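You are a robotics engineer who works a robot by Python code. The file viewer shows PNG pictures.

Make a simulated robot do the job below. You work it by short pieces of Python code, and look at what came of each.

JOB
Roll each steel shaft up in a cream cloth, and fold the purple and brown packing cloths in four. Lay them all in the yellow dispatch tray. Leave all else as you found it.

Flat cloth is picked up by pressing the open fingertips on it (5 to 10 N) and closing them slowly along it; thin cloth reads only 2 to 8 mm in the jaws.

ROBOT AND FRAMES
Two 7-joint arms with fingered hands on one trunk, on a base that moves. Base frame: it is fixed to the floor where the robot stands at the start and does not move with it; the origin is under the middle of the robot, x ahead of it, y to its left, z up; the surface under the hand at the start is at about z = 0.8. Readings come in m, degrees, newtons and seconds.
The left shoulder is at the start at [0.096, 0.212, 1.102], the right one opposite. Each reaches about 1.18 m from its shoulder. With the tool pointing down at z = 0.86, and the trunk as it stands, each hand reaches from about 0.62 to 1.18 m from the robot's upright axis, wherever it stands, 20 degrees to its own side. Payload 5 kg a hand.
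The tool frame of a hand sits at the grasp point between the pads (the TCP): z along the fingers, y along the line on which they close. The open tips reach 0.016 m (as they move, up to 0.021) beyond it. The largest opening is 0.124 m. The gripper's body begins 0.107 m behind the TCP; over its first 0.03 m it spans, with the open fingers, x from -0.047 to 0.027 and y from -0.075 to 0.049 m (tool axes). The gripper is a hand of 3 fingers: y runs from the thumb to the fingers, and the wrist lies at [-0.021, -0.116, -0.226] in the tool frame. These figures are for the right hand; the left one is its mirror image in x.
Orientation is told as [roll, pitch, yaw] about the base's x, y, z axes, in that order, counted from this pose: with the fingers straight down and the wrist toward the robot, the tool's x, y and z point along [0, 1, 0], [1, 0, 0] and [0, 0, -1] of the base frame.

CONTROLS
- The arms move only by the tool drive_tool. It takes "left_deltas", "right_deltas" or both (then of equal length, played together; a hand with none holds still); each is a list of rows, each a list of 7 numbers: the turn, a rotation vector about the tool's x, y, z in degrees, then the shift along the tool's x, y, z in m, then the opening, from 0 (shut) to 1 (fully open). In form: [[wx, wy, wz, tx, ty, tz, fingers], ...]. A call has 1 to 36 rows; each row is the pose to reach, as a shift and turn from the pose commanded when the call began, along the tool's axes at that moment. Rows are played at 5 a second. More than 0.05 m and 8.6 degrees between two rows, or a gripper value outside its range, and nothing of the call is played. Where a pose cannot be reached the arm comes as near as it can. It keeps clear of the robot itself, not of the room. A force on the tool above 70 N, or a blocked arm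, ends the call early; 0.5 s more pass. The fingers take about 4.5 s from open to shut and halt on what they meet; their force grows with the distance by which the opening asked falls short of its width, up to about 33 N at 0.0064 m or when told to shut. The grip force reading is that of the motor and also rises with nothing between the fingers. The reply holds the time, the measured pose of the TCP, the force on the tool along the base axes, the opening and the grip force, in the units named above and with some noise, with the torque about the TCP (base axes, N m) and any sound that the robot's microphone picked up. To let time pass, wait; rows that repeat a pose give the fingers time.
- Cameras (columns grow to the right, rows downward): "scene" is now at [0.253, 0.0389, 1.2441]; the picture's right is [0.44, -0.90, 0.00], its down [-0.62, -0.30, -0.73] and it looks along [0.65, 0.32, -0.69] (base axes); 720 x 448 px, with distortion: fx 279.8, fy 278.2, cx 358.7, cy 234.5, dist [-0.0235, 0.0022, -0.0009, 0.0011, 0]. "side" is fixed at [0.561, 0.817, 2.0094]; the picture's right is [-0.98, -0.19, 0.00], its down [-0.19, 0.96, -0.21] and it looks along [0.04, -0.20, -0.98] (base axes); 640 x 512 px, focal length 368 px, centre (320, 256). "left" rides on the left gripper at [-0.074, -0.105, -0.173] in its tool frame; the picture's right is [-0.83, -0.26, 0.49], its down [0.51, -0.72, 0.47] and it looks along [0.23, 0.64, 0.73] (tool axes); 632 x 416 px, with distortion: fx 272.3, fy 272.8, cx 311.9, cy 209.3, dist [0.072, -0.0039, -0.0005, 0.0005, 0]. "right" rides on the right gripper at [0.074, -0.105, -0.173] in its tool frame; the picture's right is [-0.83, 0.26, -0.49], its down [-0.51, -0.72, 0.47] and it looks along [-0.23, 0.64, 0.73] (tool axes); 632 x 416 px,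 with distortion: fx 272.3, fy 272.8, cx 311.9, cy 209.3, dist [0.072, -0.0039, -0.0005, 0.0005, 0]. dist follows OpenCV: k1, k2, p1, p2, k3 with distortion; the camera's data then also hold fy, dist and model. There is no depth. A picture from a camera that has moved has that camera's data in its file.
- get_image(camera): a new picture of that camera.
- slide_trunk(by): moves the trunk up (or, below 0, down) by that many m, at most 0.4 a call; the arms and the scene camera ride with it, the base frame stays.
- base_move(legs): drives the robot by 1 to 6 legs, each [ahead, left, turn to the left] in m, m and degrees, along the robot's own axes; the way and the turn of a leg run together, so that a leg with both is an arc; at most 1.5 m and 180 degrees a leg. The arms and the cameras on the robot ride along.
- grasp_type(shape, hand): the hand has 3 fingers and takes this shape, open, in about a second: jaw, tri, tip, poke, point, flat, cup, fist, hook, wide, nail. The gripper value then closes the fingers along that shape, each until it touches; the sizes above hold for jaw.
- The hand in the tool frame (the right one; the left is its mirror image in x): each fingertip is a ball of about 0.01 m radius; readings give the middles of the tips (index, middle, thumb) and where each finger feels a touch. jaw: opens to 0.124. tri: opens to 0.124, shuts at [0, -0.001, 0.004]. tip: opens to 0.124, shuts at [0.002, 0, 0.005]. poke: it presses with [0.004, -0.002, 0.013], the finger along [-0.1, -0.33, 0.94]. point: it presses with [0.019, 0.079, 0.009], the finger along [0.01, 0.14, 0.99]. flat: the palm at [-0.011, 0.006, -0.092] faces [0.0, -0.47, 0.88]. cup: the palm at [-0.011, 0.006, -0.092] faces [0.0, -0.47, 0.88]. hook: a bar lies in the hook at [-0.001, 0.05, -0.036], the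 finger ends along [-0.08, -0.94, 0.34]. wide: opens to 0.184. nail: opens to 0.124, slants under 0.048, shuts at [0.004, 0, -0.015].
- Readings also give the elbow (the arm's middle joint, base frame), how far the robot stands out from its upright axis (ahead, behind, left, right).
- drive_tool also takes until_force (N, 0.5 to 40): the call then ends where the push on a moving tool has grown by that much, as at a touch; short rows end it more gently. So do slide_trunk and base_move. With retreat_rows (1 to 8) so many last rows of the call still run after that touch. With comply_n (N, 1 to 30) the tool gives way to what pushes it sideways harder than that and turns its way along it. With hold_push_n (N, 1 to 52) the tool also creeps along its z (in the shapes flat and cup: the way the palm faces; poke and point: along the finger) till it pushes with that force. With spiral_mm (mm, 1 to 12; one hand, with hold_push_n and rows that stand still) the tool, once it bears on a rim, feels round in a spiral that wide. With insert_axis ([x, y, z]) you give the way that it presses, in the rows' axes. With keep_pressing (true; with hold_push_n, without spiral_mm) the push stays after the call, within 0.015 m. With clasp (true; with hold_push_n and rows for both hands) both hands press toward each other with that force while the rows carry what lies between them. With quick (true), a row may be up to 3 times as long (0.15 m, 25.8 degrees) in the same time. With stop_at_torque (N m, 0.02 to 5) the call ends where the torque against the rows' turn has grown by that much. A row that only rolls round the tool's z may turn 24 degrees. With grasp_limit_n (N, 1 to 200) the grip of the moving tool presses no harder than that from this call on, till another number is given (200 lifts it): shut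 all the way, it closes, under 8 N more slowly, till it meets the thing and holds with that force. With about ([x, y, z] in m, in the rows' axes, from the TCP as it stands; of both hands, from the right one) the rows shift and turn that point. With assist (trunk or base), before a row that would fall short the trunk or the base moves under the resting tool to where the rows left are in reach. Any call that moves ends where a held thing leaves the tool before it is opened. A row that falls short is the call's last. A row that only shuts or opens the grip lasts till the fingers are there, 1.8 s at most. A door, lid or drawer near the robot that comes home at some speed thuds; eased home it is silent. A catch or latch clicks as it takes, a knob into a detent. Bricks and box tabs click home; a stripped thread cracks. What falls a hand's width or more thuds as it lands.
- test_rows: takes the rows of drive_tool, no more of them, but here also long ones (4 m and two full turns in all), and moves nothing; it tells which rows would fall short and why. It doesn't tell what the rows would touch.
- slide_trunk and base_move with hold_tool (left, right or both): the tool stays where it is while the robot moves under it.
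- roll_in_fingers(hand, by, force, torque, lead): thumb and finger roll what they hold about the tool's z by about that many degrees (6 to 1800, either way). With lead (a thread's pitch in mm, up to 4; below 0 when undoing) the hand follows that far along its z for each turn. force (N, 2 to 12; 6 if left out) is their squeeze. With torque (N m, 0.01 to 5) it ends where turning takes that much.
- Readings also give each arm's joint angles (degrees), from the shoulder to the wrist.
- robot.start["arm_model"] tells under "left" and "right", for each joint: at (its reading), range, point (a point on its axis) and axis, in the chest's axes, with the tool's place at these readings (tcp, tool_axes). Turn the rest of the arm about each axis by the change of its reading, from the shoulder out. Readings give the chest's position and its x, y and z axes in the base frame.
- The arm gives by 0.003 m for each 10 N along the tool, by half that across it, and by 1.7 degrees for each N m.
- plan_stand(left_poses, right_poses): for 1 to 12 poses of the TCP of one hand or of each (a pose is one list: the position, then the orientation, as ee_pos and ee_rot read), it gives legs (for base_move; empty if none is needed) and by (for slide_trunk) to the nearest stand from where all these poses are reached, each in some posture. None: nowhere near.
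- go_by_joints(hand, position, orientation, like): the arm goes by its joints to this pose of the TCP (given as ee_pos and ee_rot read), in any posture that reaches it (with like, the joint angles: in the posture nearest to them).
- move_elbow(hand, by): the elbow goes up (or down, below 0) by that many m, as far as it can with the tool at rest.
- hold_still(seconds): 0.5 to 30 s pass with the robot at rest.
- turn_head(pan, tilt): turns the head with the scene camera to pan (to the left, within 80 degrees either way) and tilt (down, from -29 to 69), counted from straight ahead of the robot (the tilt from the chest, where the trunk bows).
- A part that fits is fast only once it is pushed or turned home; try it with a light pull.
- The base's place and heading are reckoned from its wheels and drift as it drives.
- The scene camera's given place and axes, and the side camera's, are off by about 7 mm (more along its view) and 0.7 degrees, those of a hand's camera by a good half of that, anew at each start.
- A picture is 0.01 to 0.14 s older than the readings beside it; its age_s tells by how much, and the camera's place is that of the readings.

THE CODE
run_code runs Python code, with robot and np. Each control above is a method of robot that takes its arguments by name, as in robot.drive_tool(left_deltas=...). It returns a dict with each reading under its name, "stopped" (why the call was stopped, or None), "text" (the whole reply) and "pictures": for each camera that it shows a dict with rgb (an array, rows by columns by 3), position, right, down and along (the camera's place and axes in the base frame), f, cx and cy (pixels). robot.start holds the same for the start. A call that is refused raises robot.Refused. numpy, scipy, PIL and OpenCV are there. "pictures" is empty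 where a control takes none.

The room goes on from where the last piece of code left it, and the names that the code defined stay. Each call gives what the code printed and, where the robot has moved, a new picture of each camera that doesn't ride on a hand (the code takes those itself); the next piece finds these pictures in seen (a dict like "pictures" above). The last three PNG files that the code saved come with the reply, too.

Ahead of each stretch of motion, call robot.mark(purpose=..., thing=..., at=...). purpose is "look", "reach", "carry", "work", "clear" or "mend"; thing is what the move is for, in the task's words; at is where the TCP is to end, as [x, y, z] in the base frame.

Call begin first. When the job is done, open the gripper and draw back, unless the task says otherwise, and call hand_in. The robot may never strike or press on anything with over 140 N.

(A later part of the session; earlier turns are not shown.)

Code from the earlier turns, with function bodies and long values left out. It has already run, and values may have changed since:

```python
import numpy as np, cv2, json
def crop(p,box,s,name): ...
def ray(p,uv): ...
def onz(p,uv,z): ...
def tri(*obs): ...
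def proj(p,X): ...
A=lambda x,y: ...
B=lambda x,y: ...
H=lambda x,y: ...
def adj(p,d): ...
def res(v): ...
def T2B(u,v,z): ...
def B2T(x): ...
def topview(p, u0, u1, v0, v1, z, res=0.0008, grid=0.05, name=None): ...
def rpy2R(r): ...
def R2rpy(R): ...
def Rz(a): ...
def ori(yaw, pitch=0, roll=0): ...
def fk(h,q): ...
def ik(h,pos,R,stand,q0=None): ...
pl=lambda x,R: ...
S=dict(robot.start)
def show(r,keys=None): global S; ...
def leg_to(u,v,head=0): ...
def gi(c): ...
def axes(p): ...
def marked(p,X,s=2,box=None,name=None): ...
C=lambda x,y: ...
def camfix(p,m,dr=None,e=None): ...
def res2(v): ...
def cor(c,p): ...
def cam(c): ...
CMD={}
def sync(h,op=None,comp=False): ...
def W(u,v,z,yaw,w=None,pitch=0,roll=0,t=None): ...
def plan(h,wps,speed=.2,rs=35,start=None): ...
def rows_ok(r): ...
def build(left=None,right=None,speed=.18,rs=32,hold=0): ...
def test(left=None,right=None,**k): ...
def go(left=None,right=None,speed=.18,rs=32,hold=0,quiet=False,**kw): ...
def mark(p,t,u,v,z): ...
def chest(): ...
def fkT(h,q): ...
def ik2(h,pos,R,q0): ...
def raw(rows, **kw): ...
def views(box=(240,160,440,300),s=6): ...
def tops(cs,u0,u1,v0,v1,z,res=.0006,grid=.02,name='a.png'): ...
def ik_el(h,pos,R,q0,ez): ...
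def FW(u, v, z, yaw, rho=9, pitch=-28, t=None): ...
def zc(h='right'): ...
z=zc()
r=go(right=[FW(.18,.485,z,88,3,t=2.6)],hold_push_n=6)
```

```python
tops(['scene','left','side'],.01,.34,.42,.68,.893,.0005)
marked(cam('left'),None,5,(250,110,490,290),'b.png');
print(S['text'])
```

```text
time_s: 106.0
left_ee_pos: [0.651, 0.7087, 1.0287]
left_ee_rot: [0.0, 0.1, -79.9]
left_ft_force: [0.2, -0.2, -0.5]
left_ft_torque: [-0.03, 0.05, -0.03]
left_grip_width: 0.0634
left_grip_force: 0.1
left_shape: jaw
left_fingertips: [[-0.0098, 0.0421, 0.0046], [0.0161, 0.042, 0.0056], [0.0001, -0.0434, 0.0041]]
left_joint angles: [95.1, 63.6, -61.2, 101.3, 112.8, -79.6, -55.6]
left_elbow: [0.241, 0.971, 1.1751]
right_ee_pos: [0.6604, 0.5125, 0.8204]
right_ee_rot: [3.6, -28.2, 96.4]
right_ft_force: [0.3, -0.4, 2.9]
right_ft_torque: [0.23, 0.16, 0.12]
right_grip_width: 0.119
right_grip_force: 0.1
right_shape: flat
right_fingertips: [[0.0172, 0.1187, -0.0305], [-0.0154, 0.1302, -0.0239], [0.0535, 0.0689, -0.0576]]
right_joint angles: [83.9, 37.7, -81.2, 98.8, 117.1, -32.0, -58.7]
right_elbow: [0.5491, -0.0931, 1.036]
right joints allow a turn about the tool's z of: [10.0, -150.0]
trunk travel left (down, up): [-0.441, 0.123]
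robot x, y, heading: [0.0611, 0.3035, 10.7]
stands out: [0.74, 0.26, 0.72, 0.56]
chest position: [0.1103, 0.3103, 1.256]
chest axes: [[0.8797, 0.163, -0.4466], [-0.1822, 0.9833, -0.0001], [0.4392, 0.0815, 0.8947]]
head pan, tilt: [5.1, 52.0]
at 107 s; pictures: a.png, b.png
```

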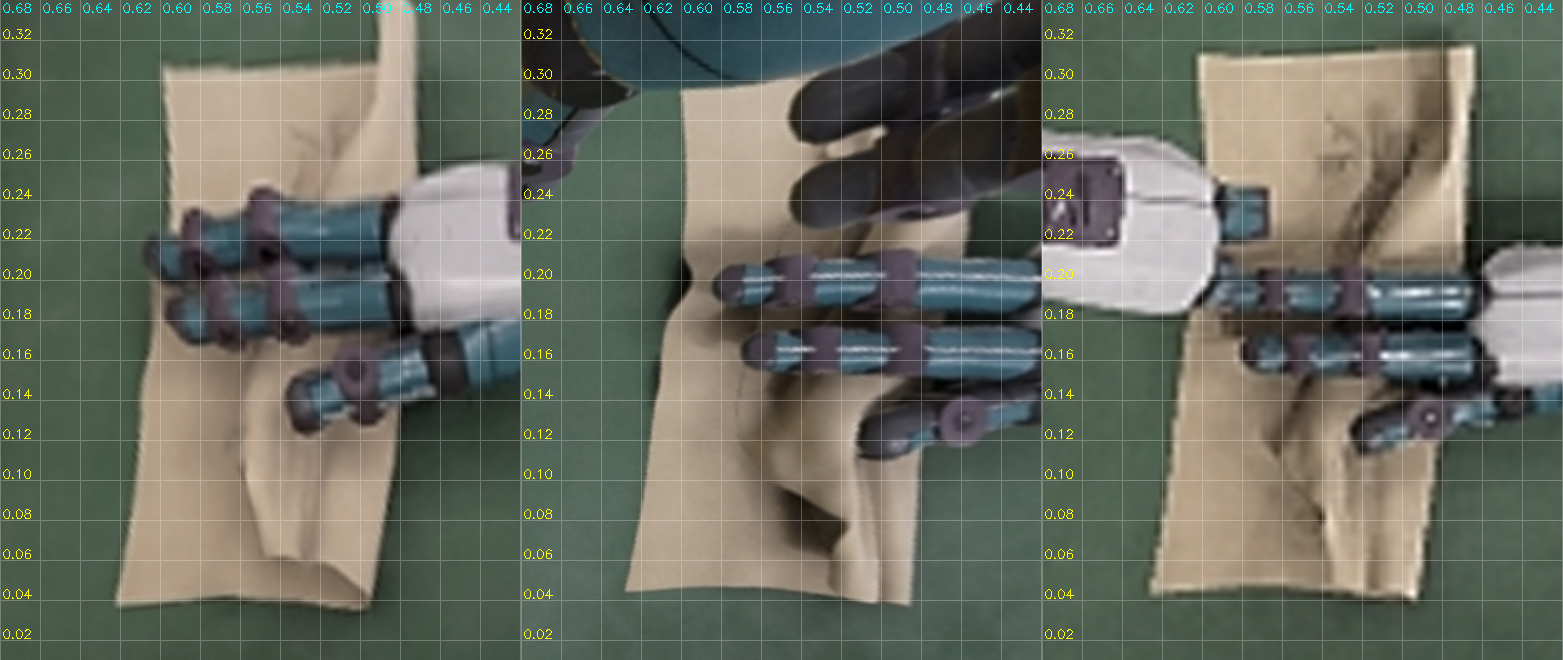

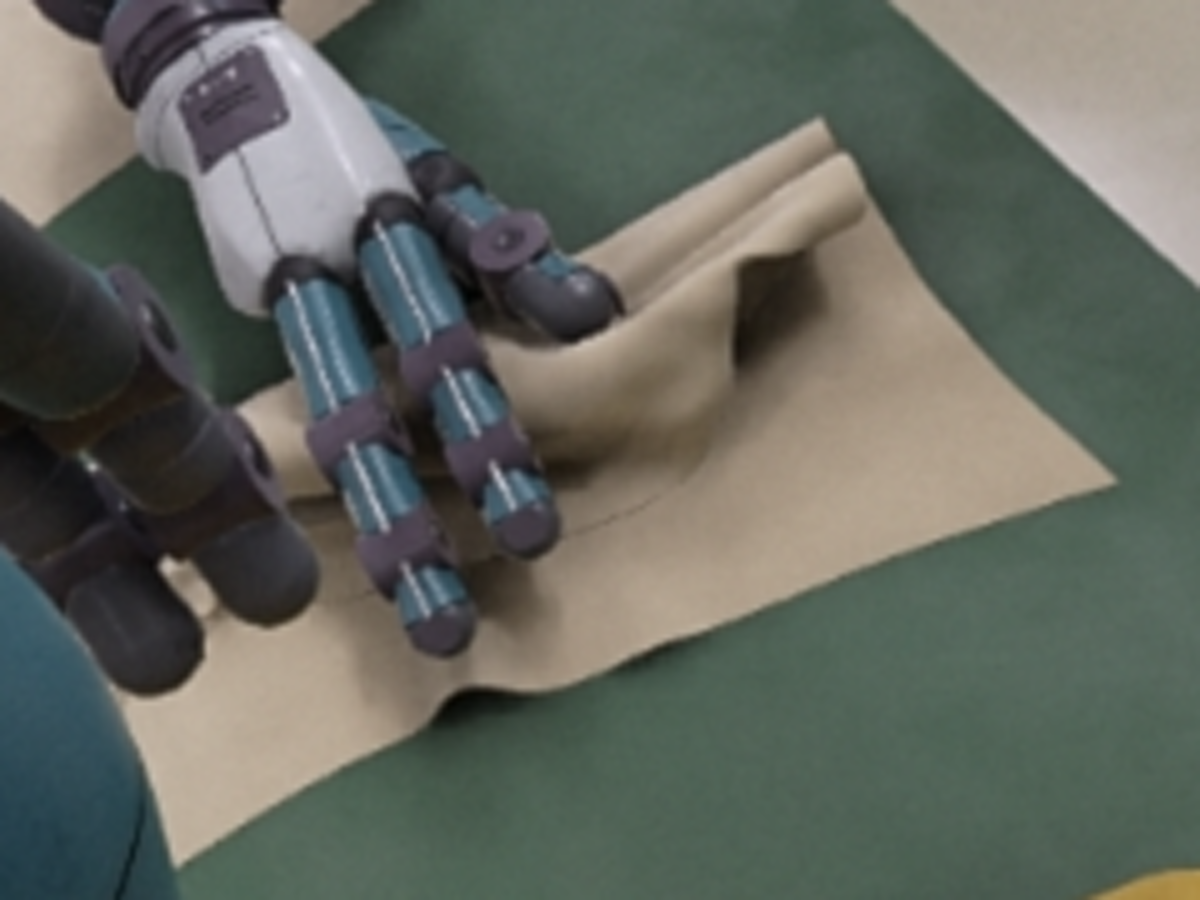

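```python
mark('mend','shaft in cream cloth',.175,.40,.826)
z=zc();print(z)
r=go(right=[FW(.176,.398,z+.004,88,3,t=2.4)],hold_push_n=5)
print(r['right_fingertips'],r['right_ft_torque'])
tops(['scene','left','side'],.01,.34,.38,.64,.893,.0005)
marked(cam('left'),None,5,(250,100,490,280),'b.png');marked(cam('scene'),None,6,(240,160,440,300),'c.png');
```

```text
0.8994063729745012
t 109.7 stopped: None
left T [0.2009 0.6798 1.0288] rot [  0.1      0.1    -90.0202] F [0.1, -0.3, -0.6] w 0.0634 gf 0.0 q [95.1, 63.6, -61.2, 101.3, 112.8, -79.6, -55.6] el [-0.1571  1.0104  1.175 ]
right T [0.1715 0.3994 0.8265] rot [  3.5    -28.8     86.2798] F [-0.1, 1.9, 7.3] w 0.0 gf 0.1 q [79.0, 45.7, -74.4, 101.2, 121.6, -38.0, -65.6] el [-0.0894 -0.1455  1.0359]
   right_touch [[0.0182, 0.1122, -0.0286], None, None]
   right joints allow a turn about the tool's z of [20.0, -150.0]
[[0.0167, 0.1194, -0.033], [-0.0154, 0.1302, -0.0239], [0.0509, 0.0685, -0.0579]] [0.45, 0.2, 0.0]
at 111 s; pictures: scene, side, a.png, b.png, c.png
```

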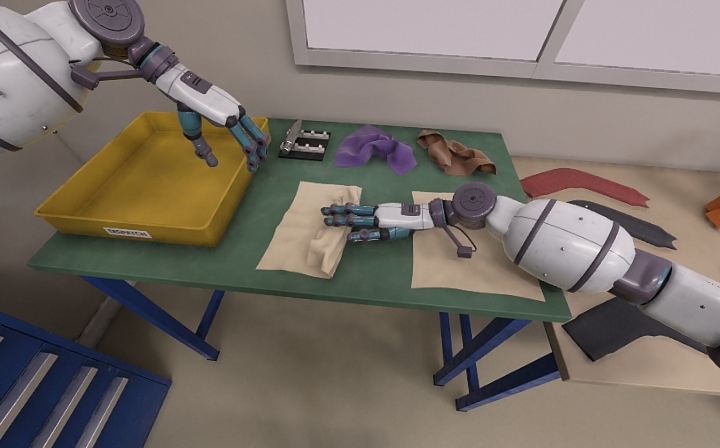

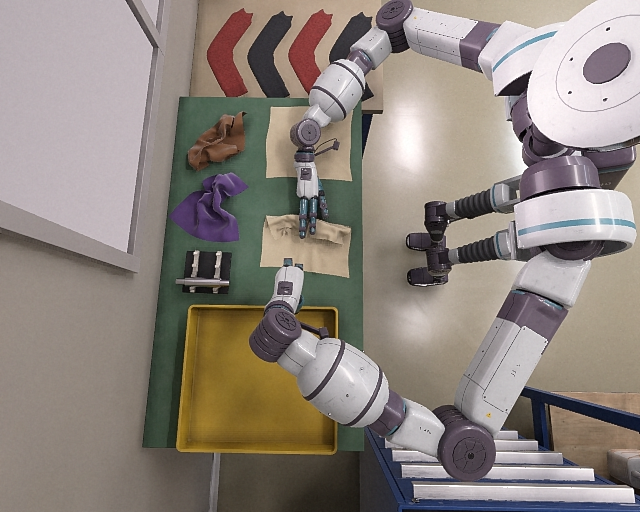

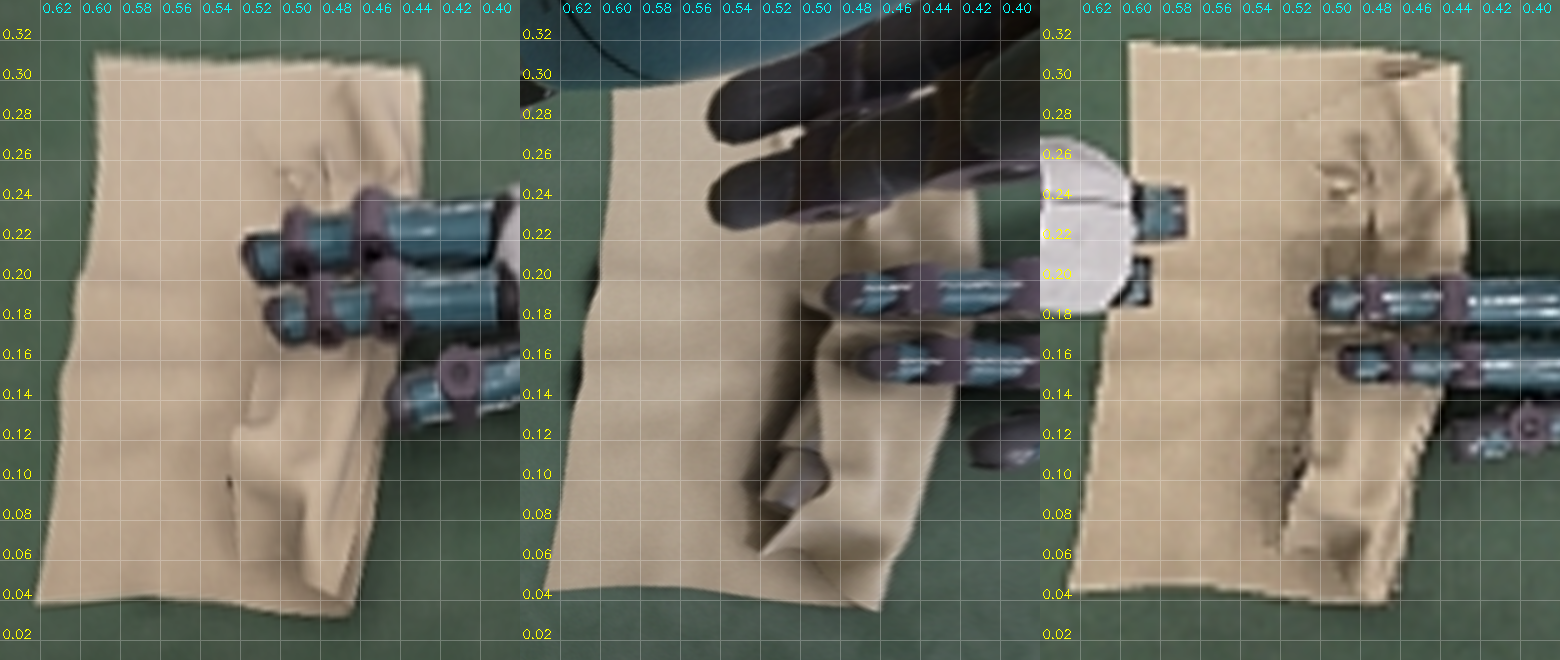

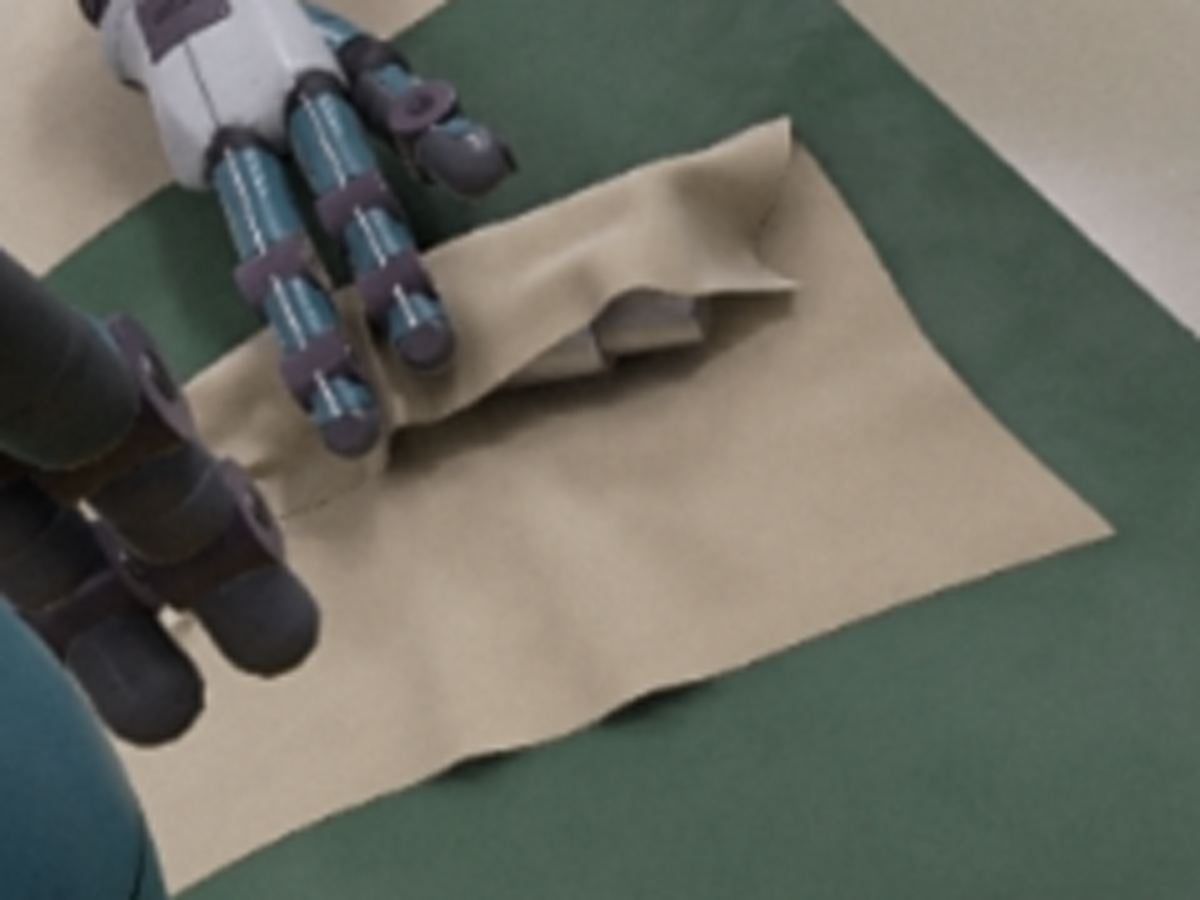

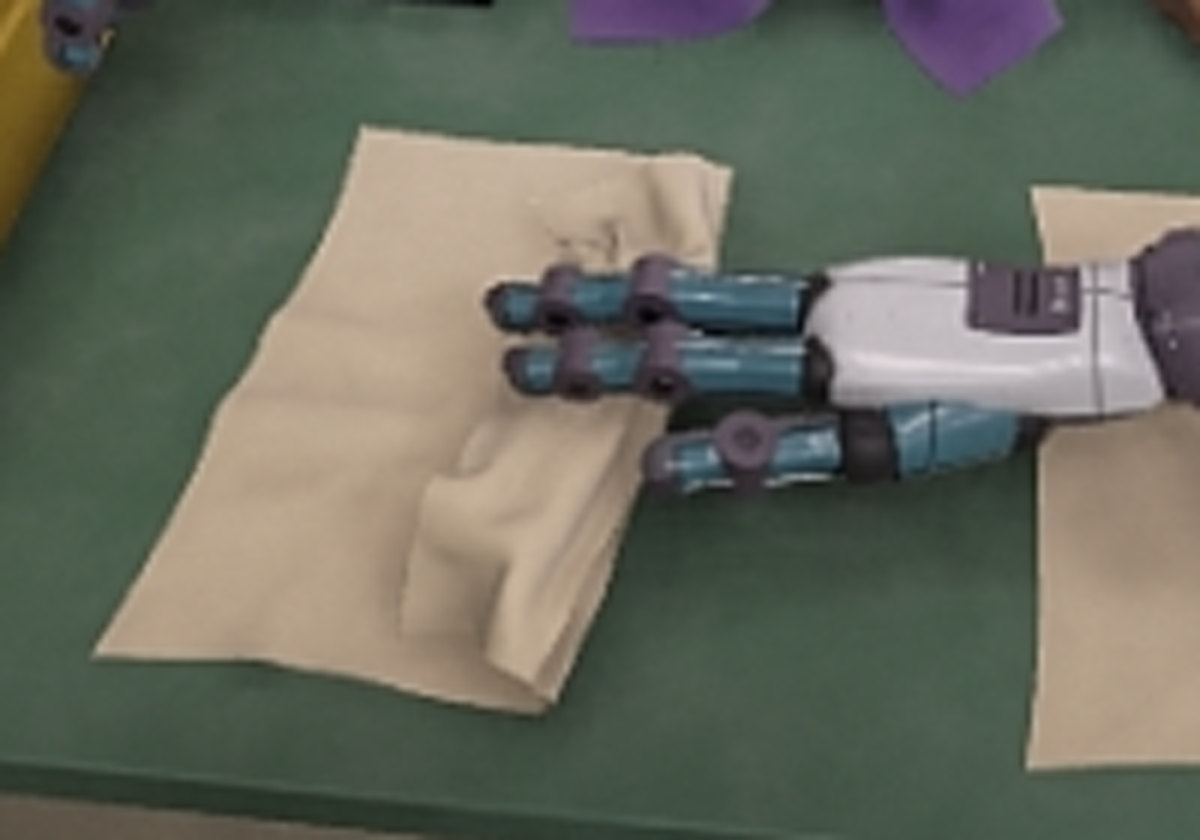

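```python
z=zc();print(z)
r=go(right=[FW(.18,.44,z+.002,88,3,t=1.4)],hold_push_n=3.5)
r=go(right=[FW(.18,.44,z+.03,88,6,t=.6),FW(.165,.30,.975,84,14,t=1.2)])
tops(['scene','left','side','right'],.01,.34,.40,.64,.893,.0006)
marked(cam('left'),None,5,(250,100,490,280),'b.png');marked(cam('scene'),None,6,(240,160,440,300),'c.png');
```

```text
0.9041863729745012
t 116.7 stopped: None
left T [0.2011 0.6797 1.0288] rot [  0.1      0.1    -90.0202] F [0.2, -0.4, -0.6] w 0.0634 gf 0.0 q [95.1, 63.6, -61.2, 101.3, 112.8, -79.6, -55.6] el [-0.1562  1.01    1.175 ]
right T [0.1762 0.4391 0.8306] rot [  3.7    -28.4     86.1798] F [0.7, 0.6, 6.4] w 0.0 gf 0.0 q [80.7, 41.9, -75.9, 100.5, 117.7, -36.3, -60.5] el [-0.0664 -0.1211  1.0331]
   right joints allow a turn about the tool's z of [20.0, -150.0]
t 119.2 stopped: None
left T [0.2016 0.6804 1.028 ] rot [  0.       0.1    -90.0202] F [0.2, -0.3, -0.6] w 0.0634 gf 0.1 q [95.0, 63.6, -61.3, 101.3, 112.8, -79.5, -55.7] el [-0.1573  1.0103  1.175 ]
right T [0.1453 0.303  0.8958] rot [ 15.4    -27.4     76.5798] F [0.1, 0.5, 0.0] w 0.0 gf 0.0 q [80.3, 57.6, -70.8, 107.2, 130.0, -44.4, -57.9] el [-0.1422 -0.2135  1.0891]
   right joints allow a turn about the tool's z of [30.0, -150.0]
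at 119 s; pictures: scene, side, a.png, b.png, c.png
```

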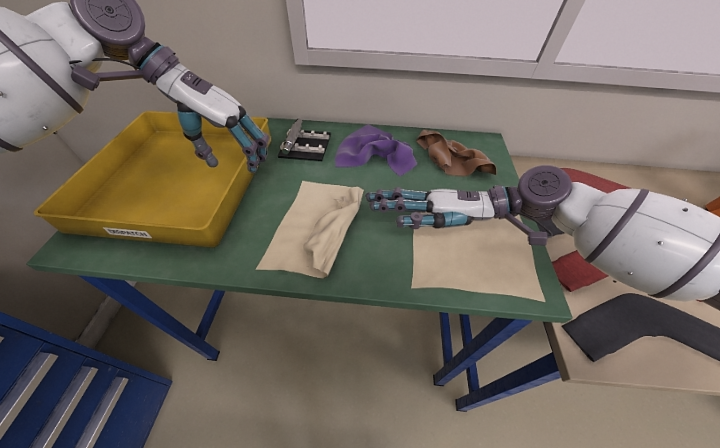

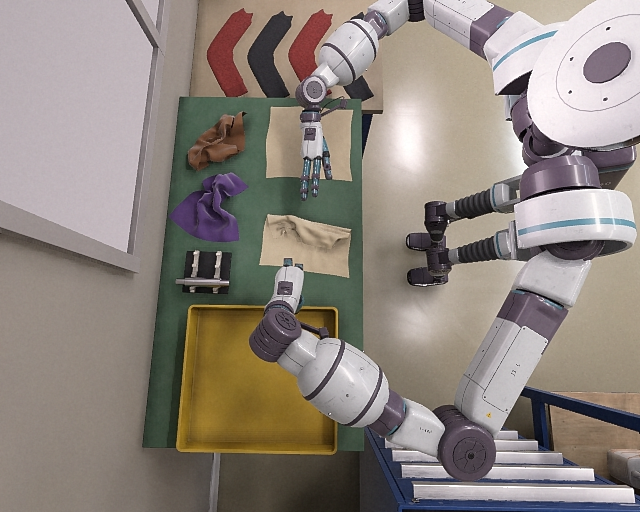

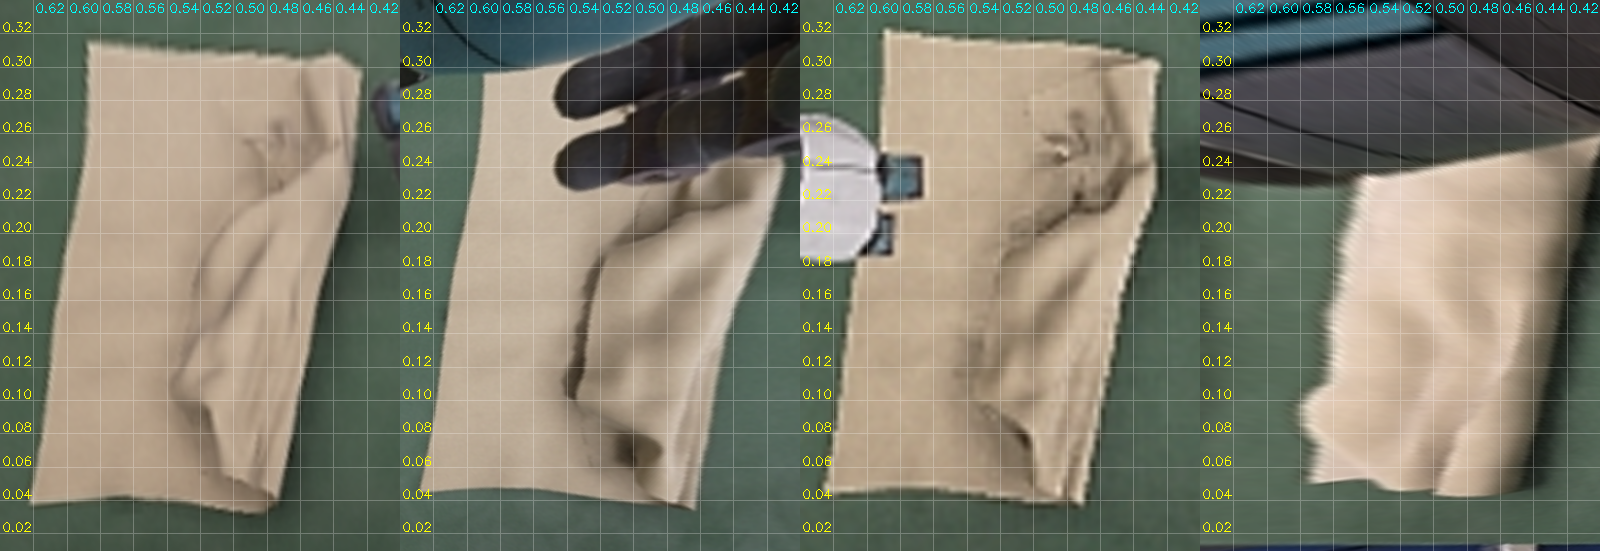

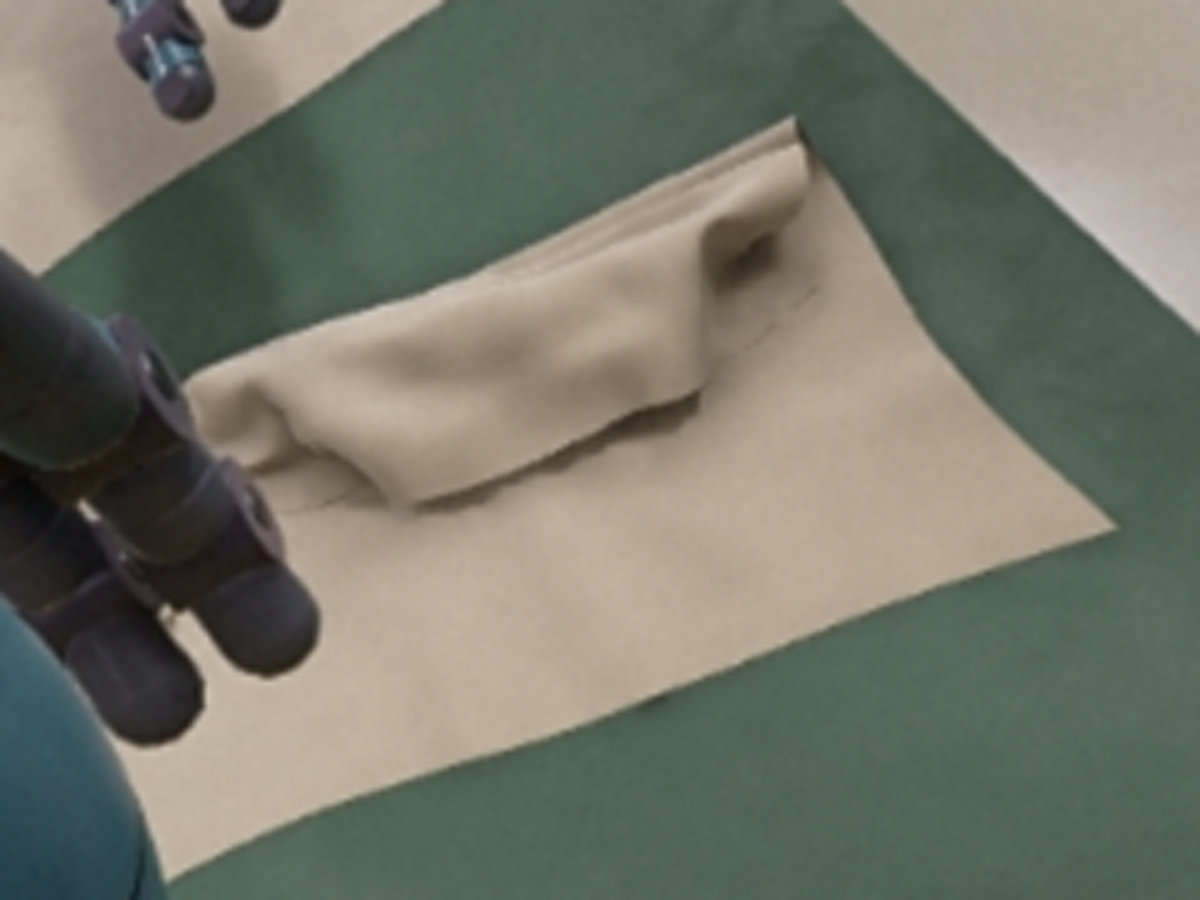

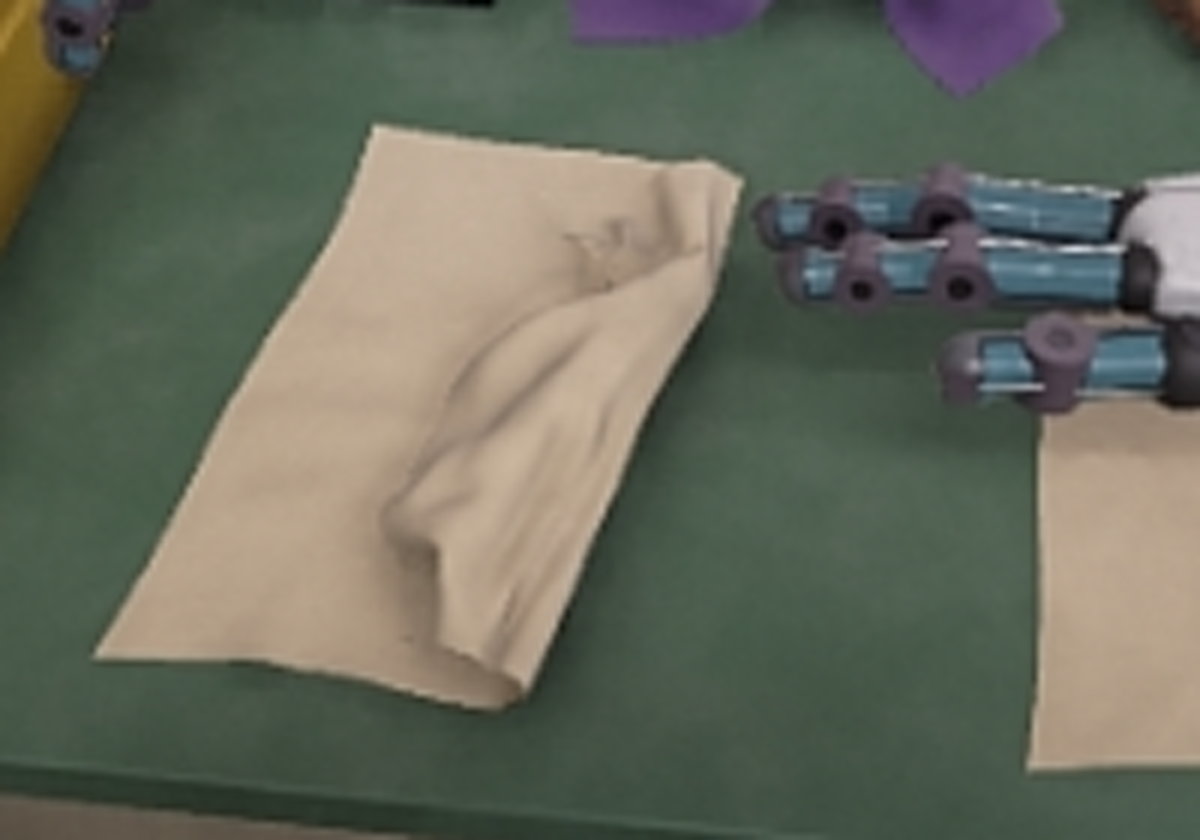

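```python
mark('mend','shaft in cream cloth',.165,.488,.901)
Lw=[W(.175,.53,.99,-96,.058),W(.165,.488,.945,-99,.054,t=1.)]
test(Lw)
r=go(Lw,speed=.14)
marked(cam('left'),None,2,None,'b.png');tops(['left','scene'],.03,.30,.41,.60,.903,.0004)
```

```text
10 rows: every row is in reach
left fingertips at the last pose, as now bent (base frame): [[0.642, 0.472, 0.938], [0.667, 0.472, 0.938], [0.649, 0.557, 0.94]]
t 121.7 stopped: None
left T [0.1659 0.4876 0.9428] rot [ -0.2      0.2    -99.0202] F [0.2, -0.5, -0.8] w 0.0542 gf 0.0 q [92.0, 49.2, -67.9, 108.7, 102.0, -71.5, -46.5] el [-0.0742  0.9366  1.1181]
right T [0.1451 0.3025 0.896 ] rot [ 15.4    -27.3     76.5798] F [0.2, 0.4, 0.1] w 0.0 gf 0.2 q [80.6, 57.6, -70.8, 107.2, 129.9, -44.4, -57.6] el [-0.142  -0.2134  1.0879]
   left joints allow a turn about the tool's z of [150.0, -190.0]
at 122 s; pictures: scene, side, b.png, a.png
```

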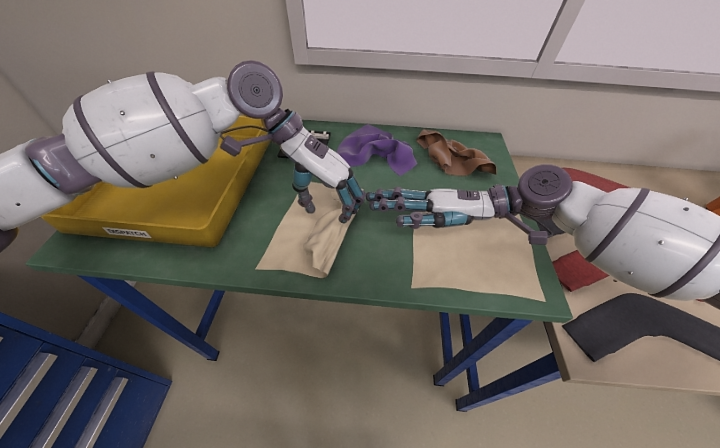

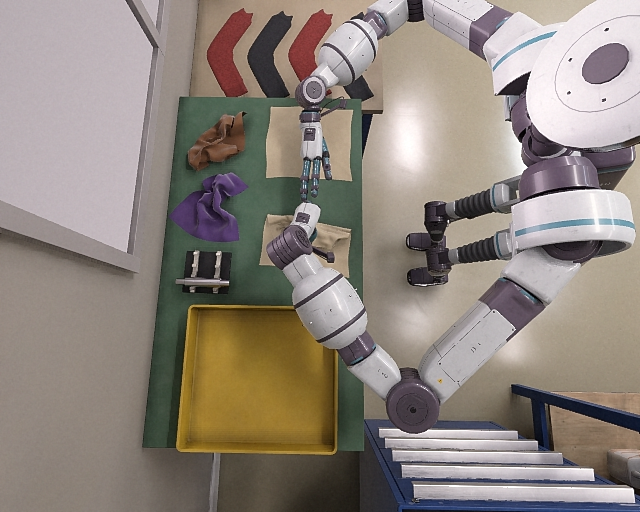

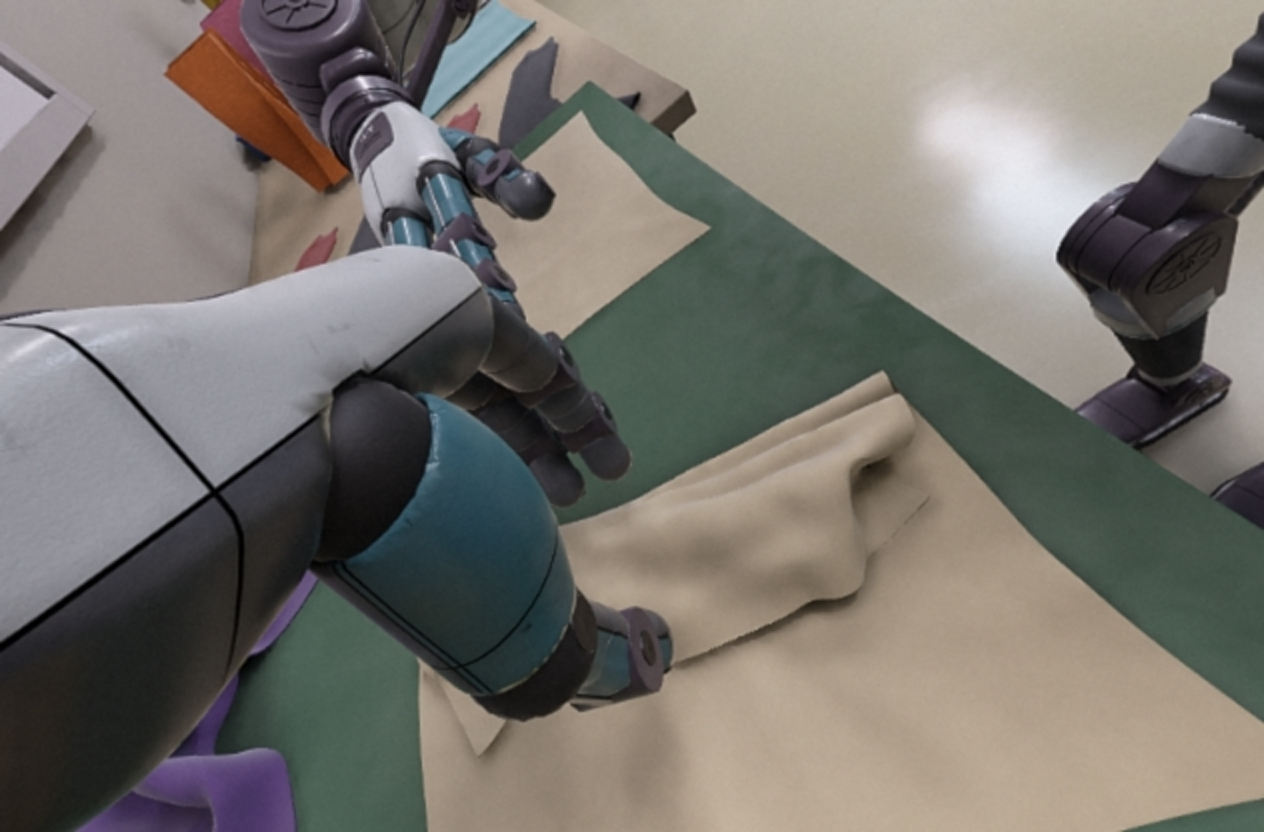

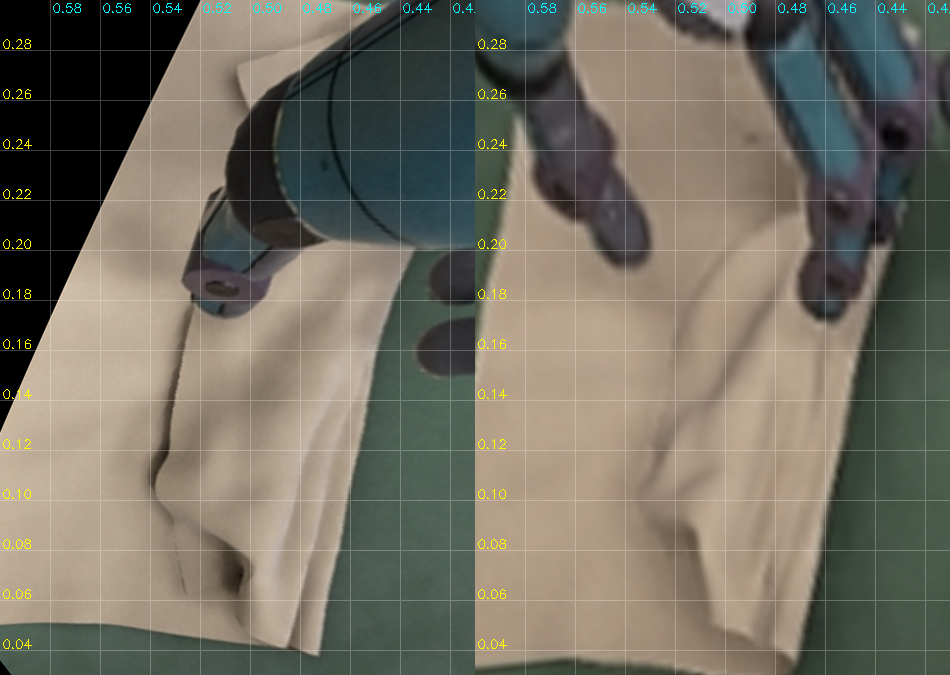

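```python
r=go([W(.165,.488,.912,-99,.054,t=.9),W(.165,.488,.8995,-99,.054,t=.9)],[FW(.165,.255,.97,82,14,t=1.2)])
marked(cam('left'),None,2,None,'a.png')
if r['left_ft_force'][2]<3:
    r=go([W(.165,.488,.8995,-99,0,t=.2)],hold=7)
    print(r['left_fingertips'])
marked(cam('left'),None,2,None,'b.png');marked(cam('scene'),None,6,(240,160,440,300),'c.png');
```

```text
t 123.9 stopped: None
left T [0.1663 0.4876 0.8981] rot [ -0.1      0.1    -99.0202] F [0.6, -0.4, -0.3] w 0.0542 gf 0.1 q [88.4, 48.9, -68.6, 107.4, 99.6, -69.3, -49.0] el [-0.0803  0.9347  1.097 ]
right T [0.1443 0.2575 0.8906] rot [ 15.8    -27.3     74.2798] F [0.4, 0.4, 0.1] w 0.0 gf 0.0 q [77.3, 61.4, -67.9, 106.7, 132.6, -46.0, -60.9] el [-0.1707 -0.2316  1.0941]
   left joints allow a turn about the tool's z of [150.0, -190.0]
   right joints allow a turn about the tool's z of [30.0, -150.0]
t 127.7 stopped: None
left T [0.166  0.4876 0.898 ] rot [ -0.2     -0.1    -99.1202] F [-0.8, -1.0, 0.0] w 0.0151 gf 23.1 q [88.4, 48.9, -68.6, 107.4, 99.8, -69.2, -49.1] el [-0.0815  0.9346  1.097 ]
right T [0.1445 0.2579 0.8905] rot [ 15.8    -27.3     74.3798] F [0.1, 0.3, 0.1] w 0.0 gf 0.1 q [77.4, 61.4, -67.9, 106.7, 132.5, -46.0, -60.8] el [-0.1707 -0.2316  1.0941]
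   left_mean force [0.52, -0.79, 0.26]
   left_touch [[-0.0062, 0.0064, 0.0034], [0.0158, 0.0067, 0.002], [0.001, -0.0217, 0.0028]]
   right_mean force [0.13, 0.29, 0.12]
   left joints allow a turn about the tool's z of [150.0, -190.0]
[[-0.0073, 0.0141, 0.0059], [0.0162, 0.016, 0.0048], [0.001, -0.0292, 0.0048]]
at 128 s; pictures: scene, side, a.png, b.png, c.png
```

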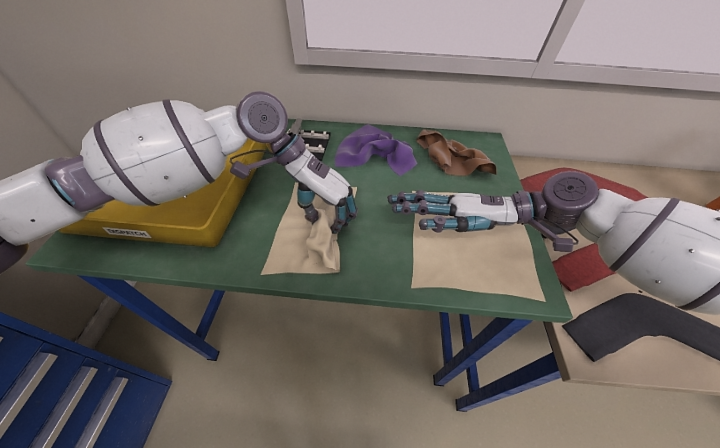

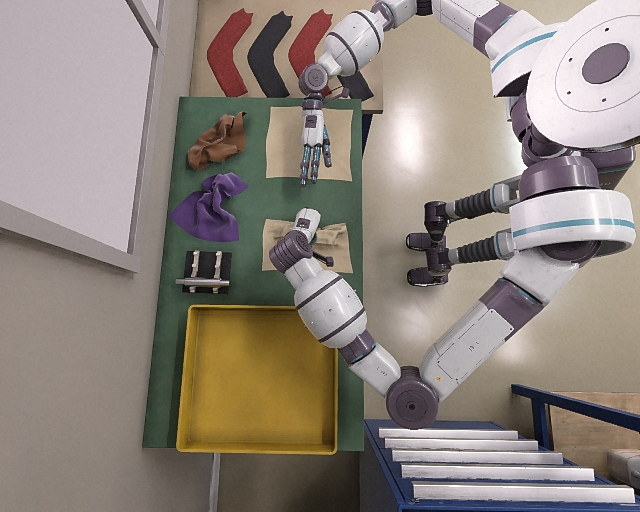

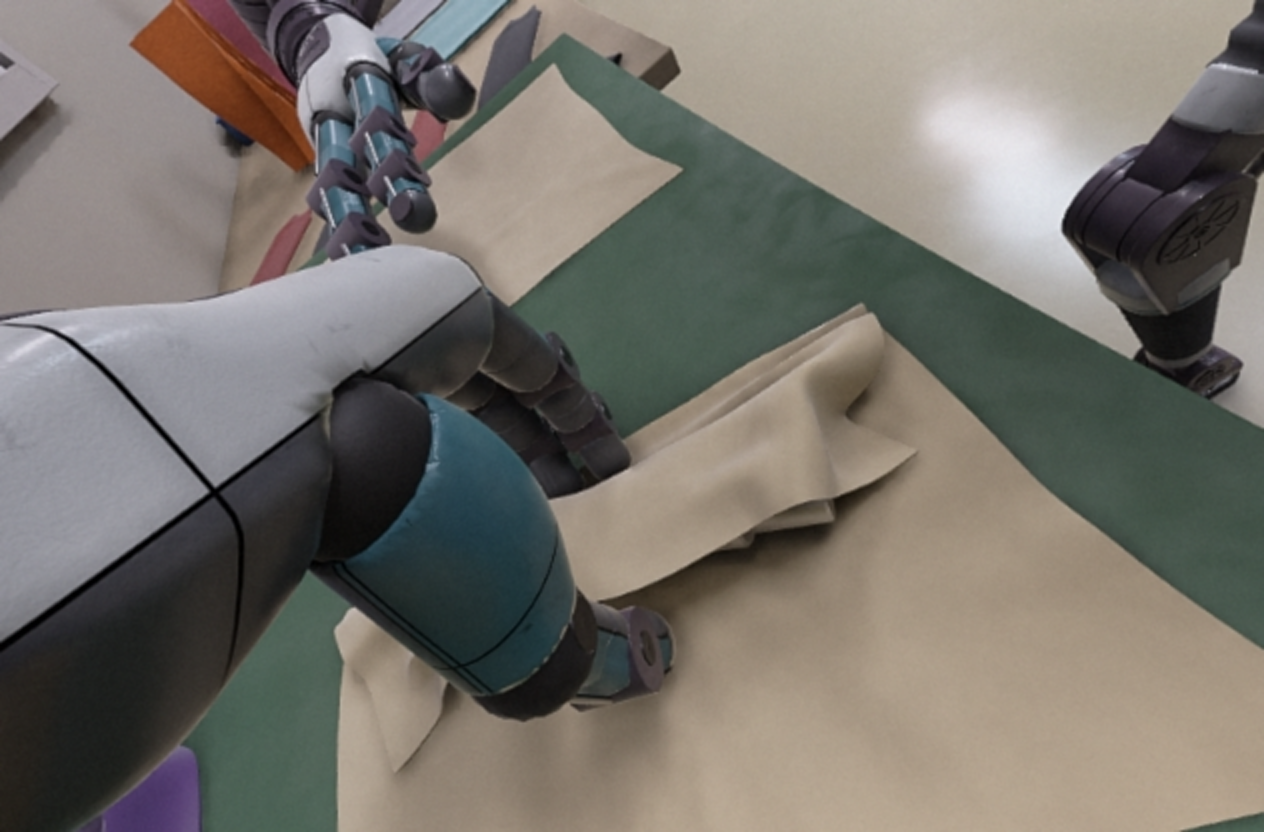

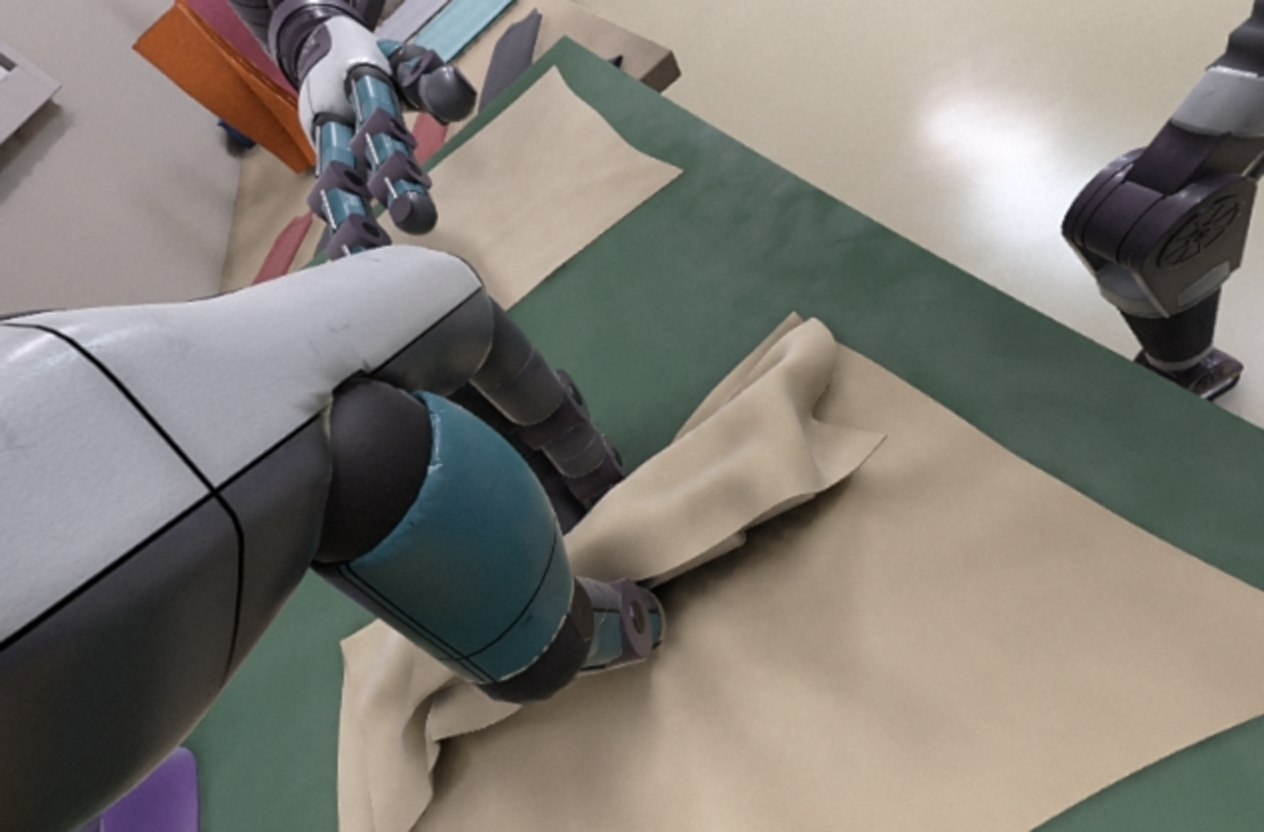

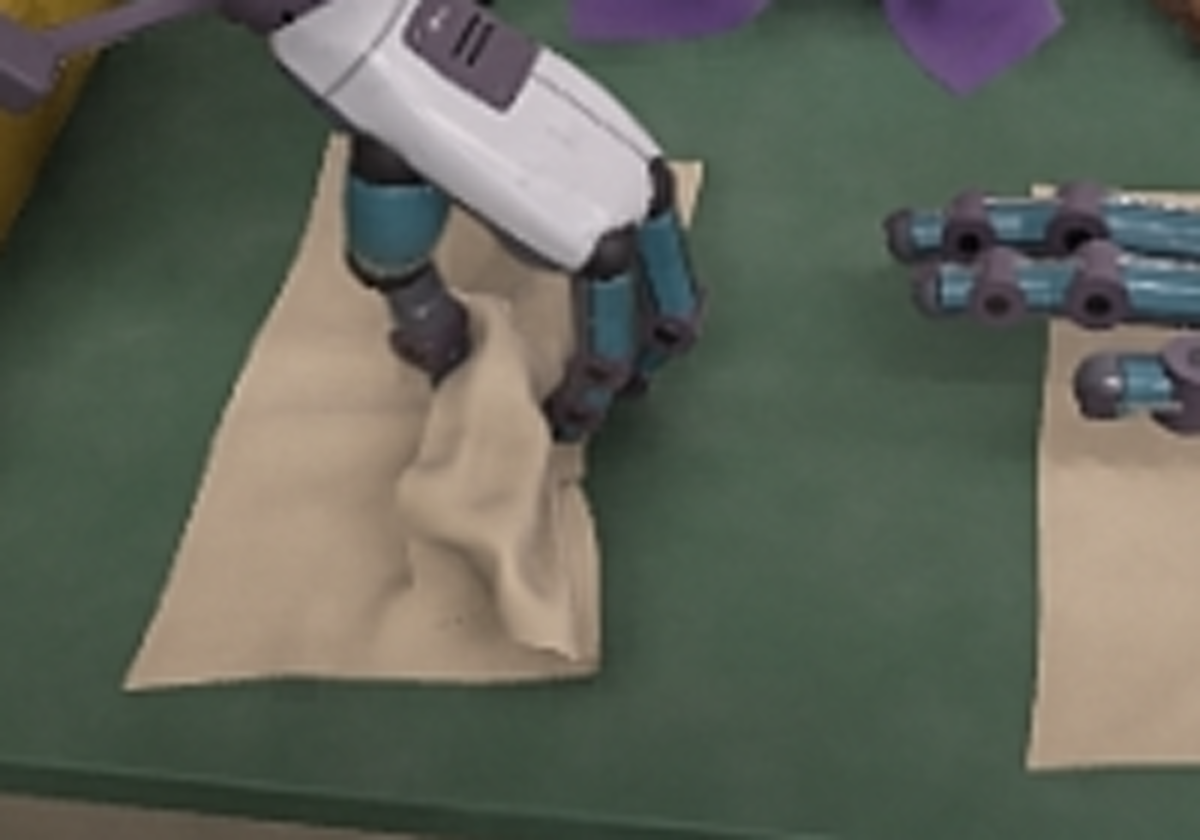

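```python
r=go([W(.166,.489,.8995,-99,.04,t=.2),W(.166,.495,.901,-99,.045,t=1.0)],hold=2)
print(r['left_fingertips'])
r=go([W(.166,.497,.925,-99,.05,t=.8),W(.164,.478,.945,-99,.062,t=.6),W(.159,.445,.942,-99,.062,t=.8)],[FW(.165,.20,.97,82,14,t=1.2)])
marked(cam('left'),None,2,None,'b.png');marked(cam('scene'),None,6,(240,160,440,300),'c.png');tops(['left','scene'],.03,.33,.41,.62,.90,.0004)
```

```text
t 129.5 stopped: None
left T [0.1673 0.495  0.8994] rot [ -0.2      0.2    -99.0202] F [0.0, -0.3, -0.7] w 0.0416 gf 0.1 q [89.1, 49.7, -69.3, 107.3, 100.5, -69.1, -49.7] el [-0.0835  0.9392  1.1029]
right T [0.1446 0.258  0.8905] rot [ 15.8    -27.3     74.3798] F [0.0, 0.0, 0.3] w 0.0 gf 0.1 q [77.4, 61.4, -67.9, 106.7, 132.5, -46.0, -60.8] el [-0.1707 -0.2316  1.0941]
   left_mean force [-0.14, -0.31, -0.82]
   right_mean force [0.03, 0.32, 0.13]
   left joints allow a turn about the tool's z of [150.0, -190.0]
[[-0.0088, 0.0324, 0.0052], [0.0159, 0.0317, 0.0048], [-0.0005, -0.0327, 0.0047]]
t 132.3 stopped: None
left T [0.1602 0.4453 0.9405] rot [ -0.1      0.2    -99.0202] F [-0.1, -0.6, -0.8] w 0.0599 gf 0.1 q [92.3, 45.5, -69.1, 109.3, 99.2, -70.2, -42.2] el [-0.0538  0.9137  1.1119]
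right T [0.1444 0.2032 0.8904] rot [ 15.8    -27.3     74.3798] F [0.2, 0.4, 0.3] w 0.0 gf 0.0 q [75.4, 65.2, -65.8, 104.3, 137.2, -50.5, -66.5] el [-0.196  -0.2483  1.107 ]
   left joints allow a turn about the tool's z of [150.0, -180.0]
   right joints allow a turn about the tool's z of [40.0, -140.0]
at 132 s; pictures: scene, side, b.png, c.png, a.png
```

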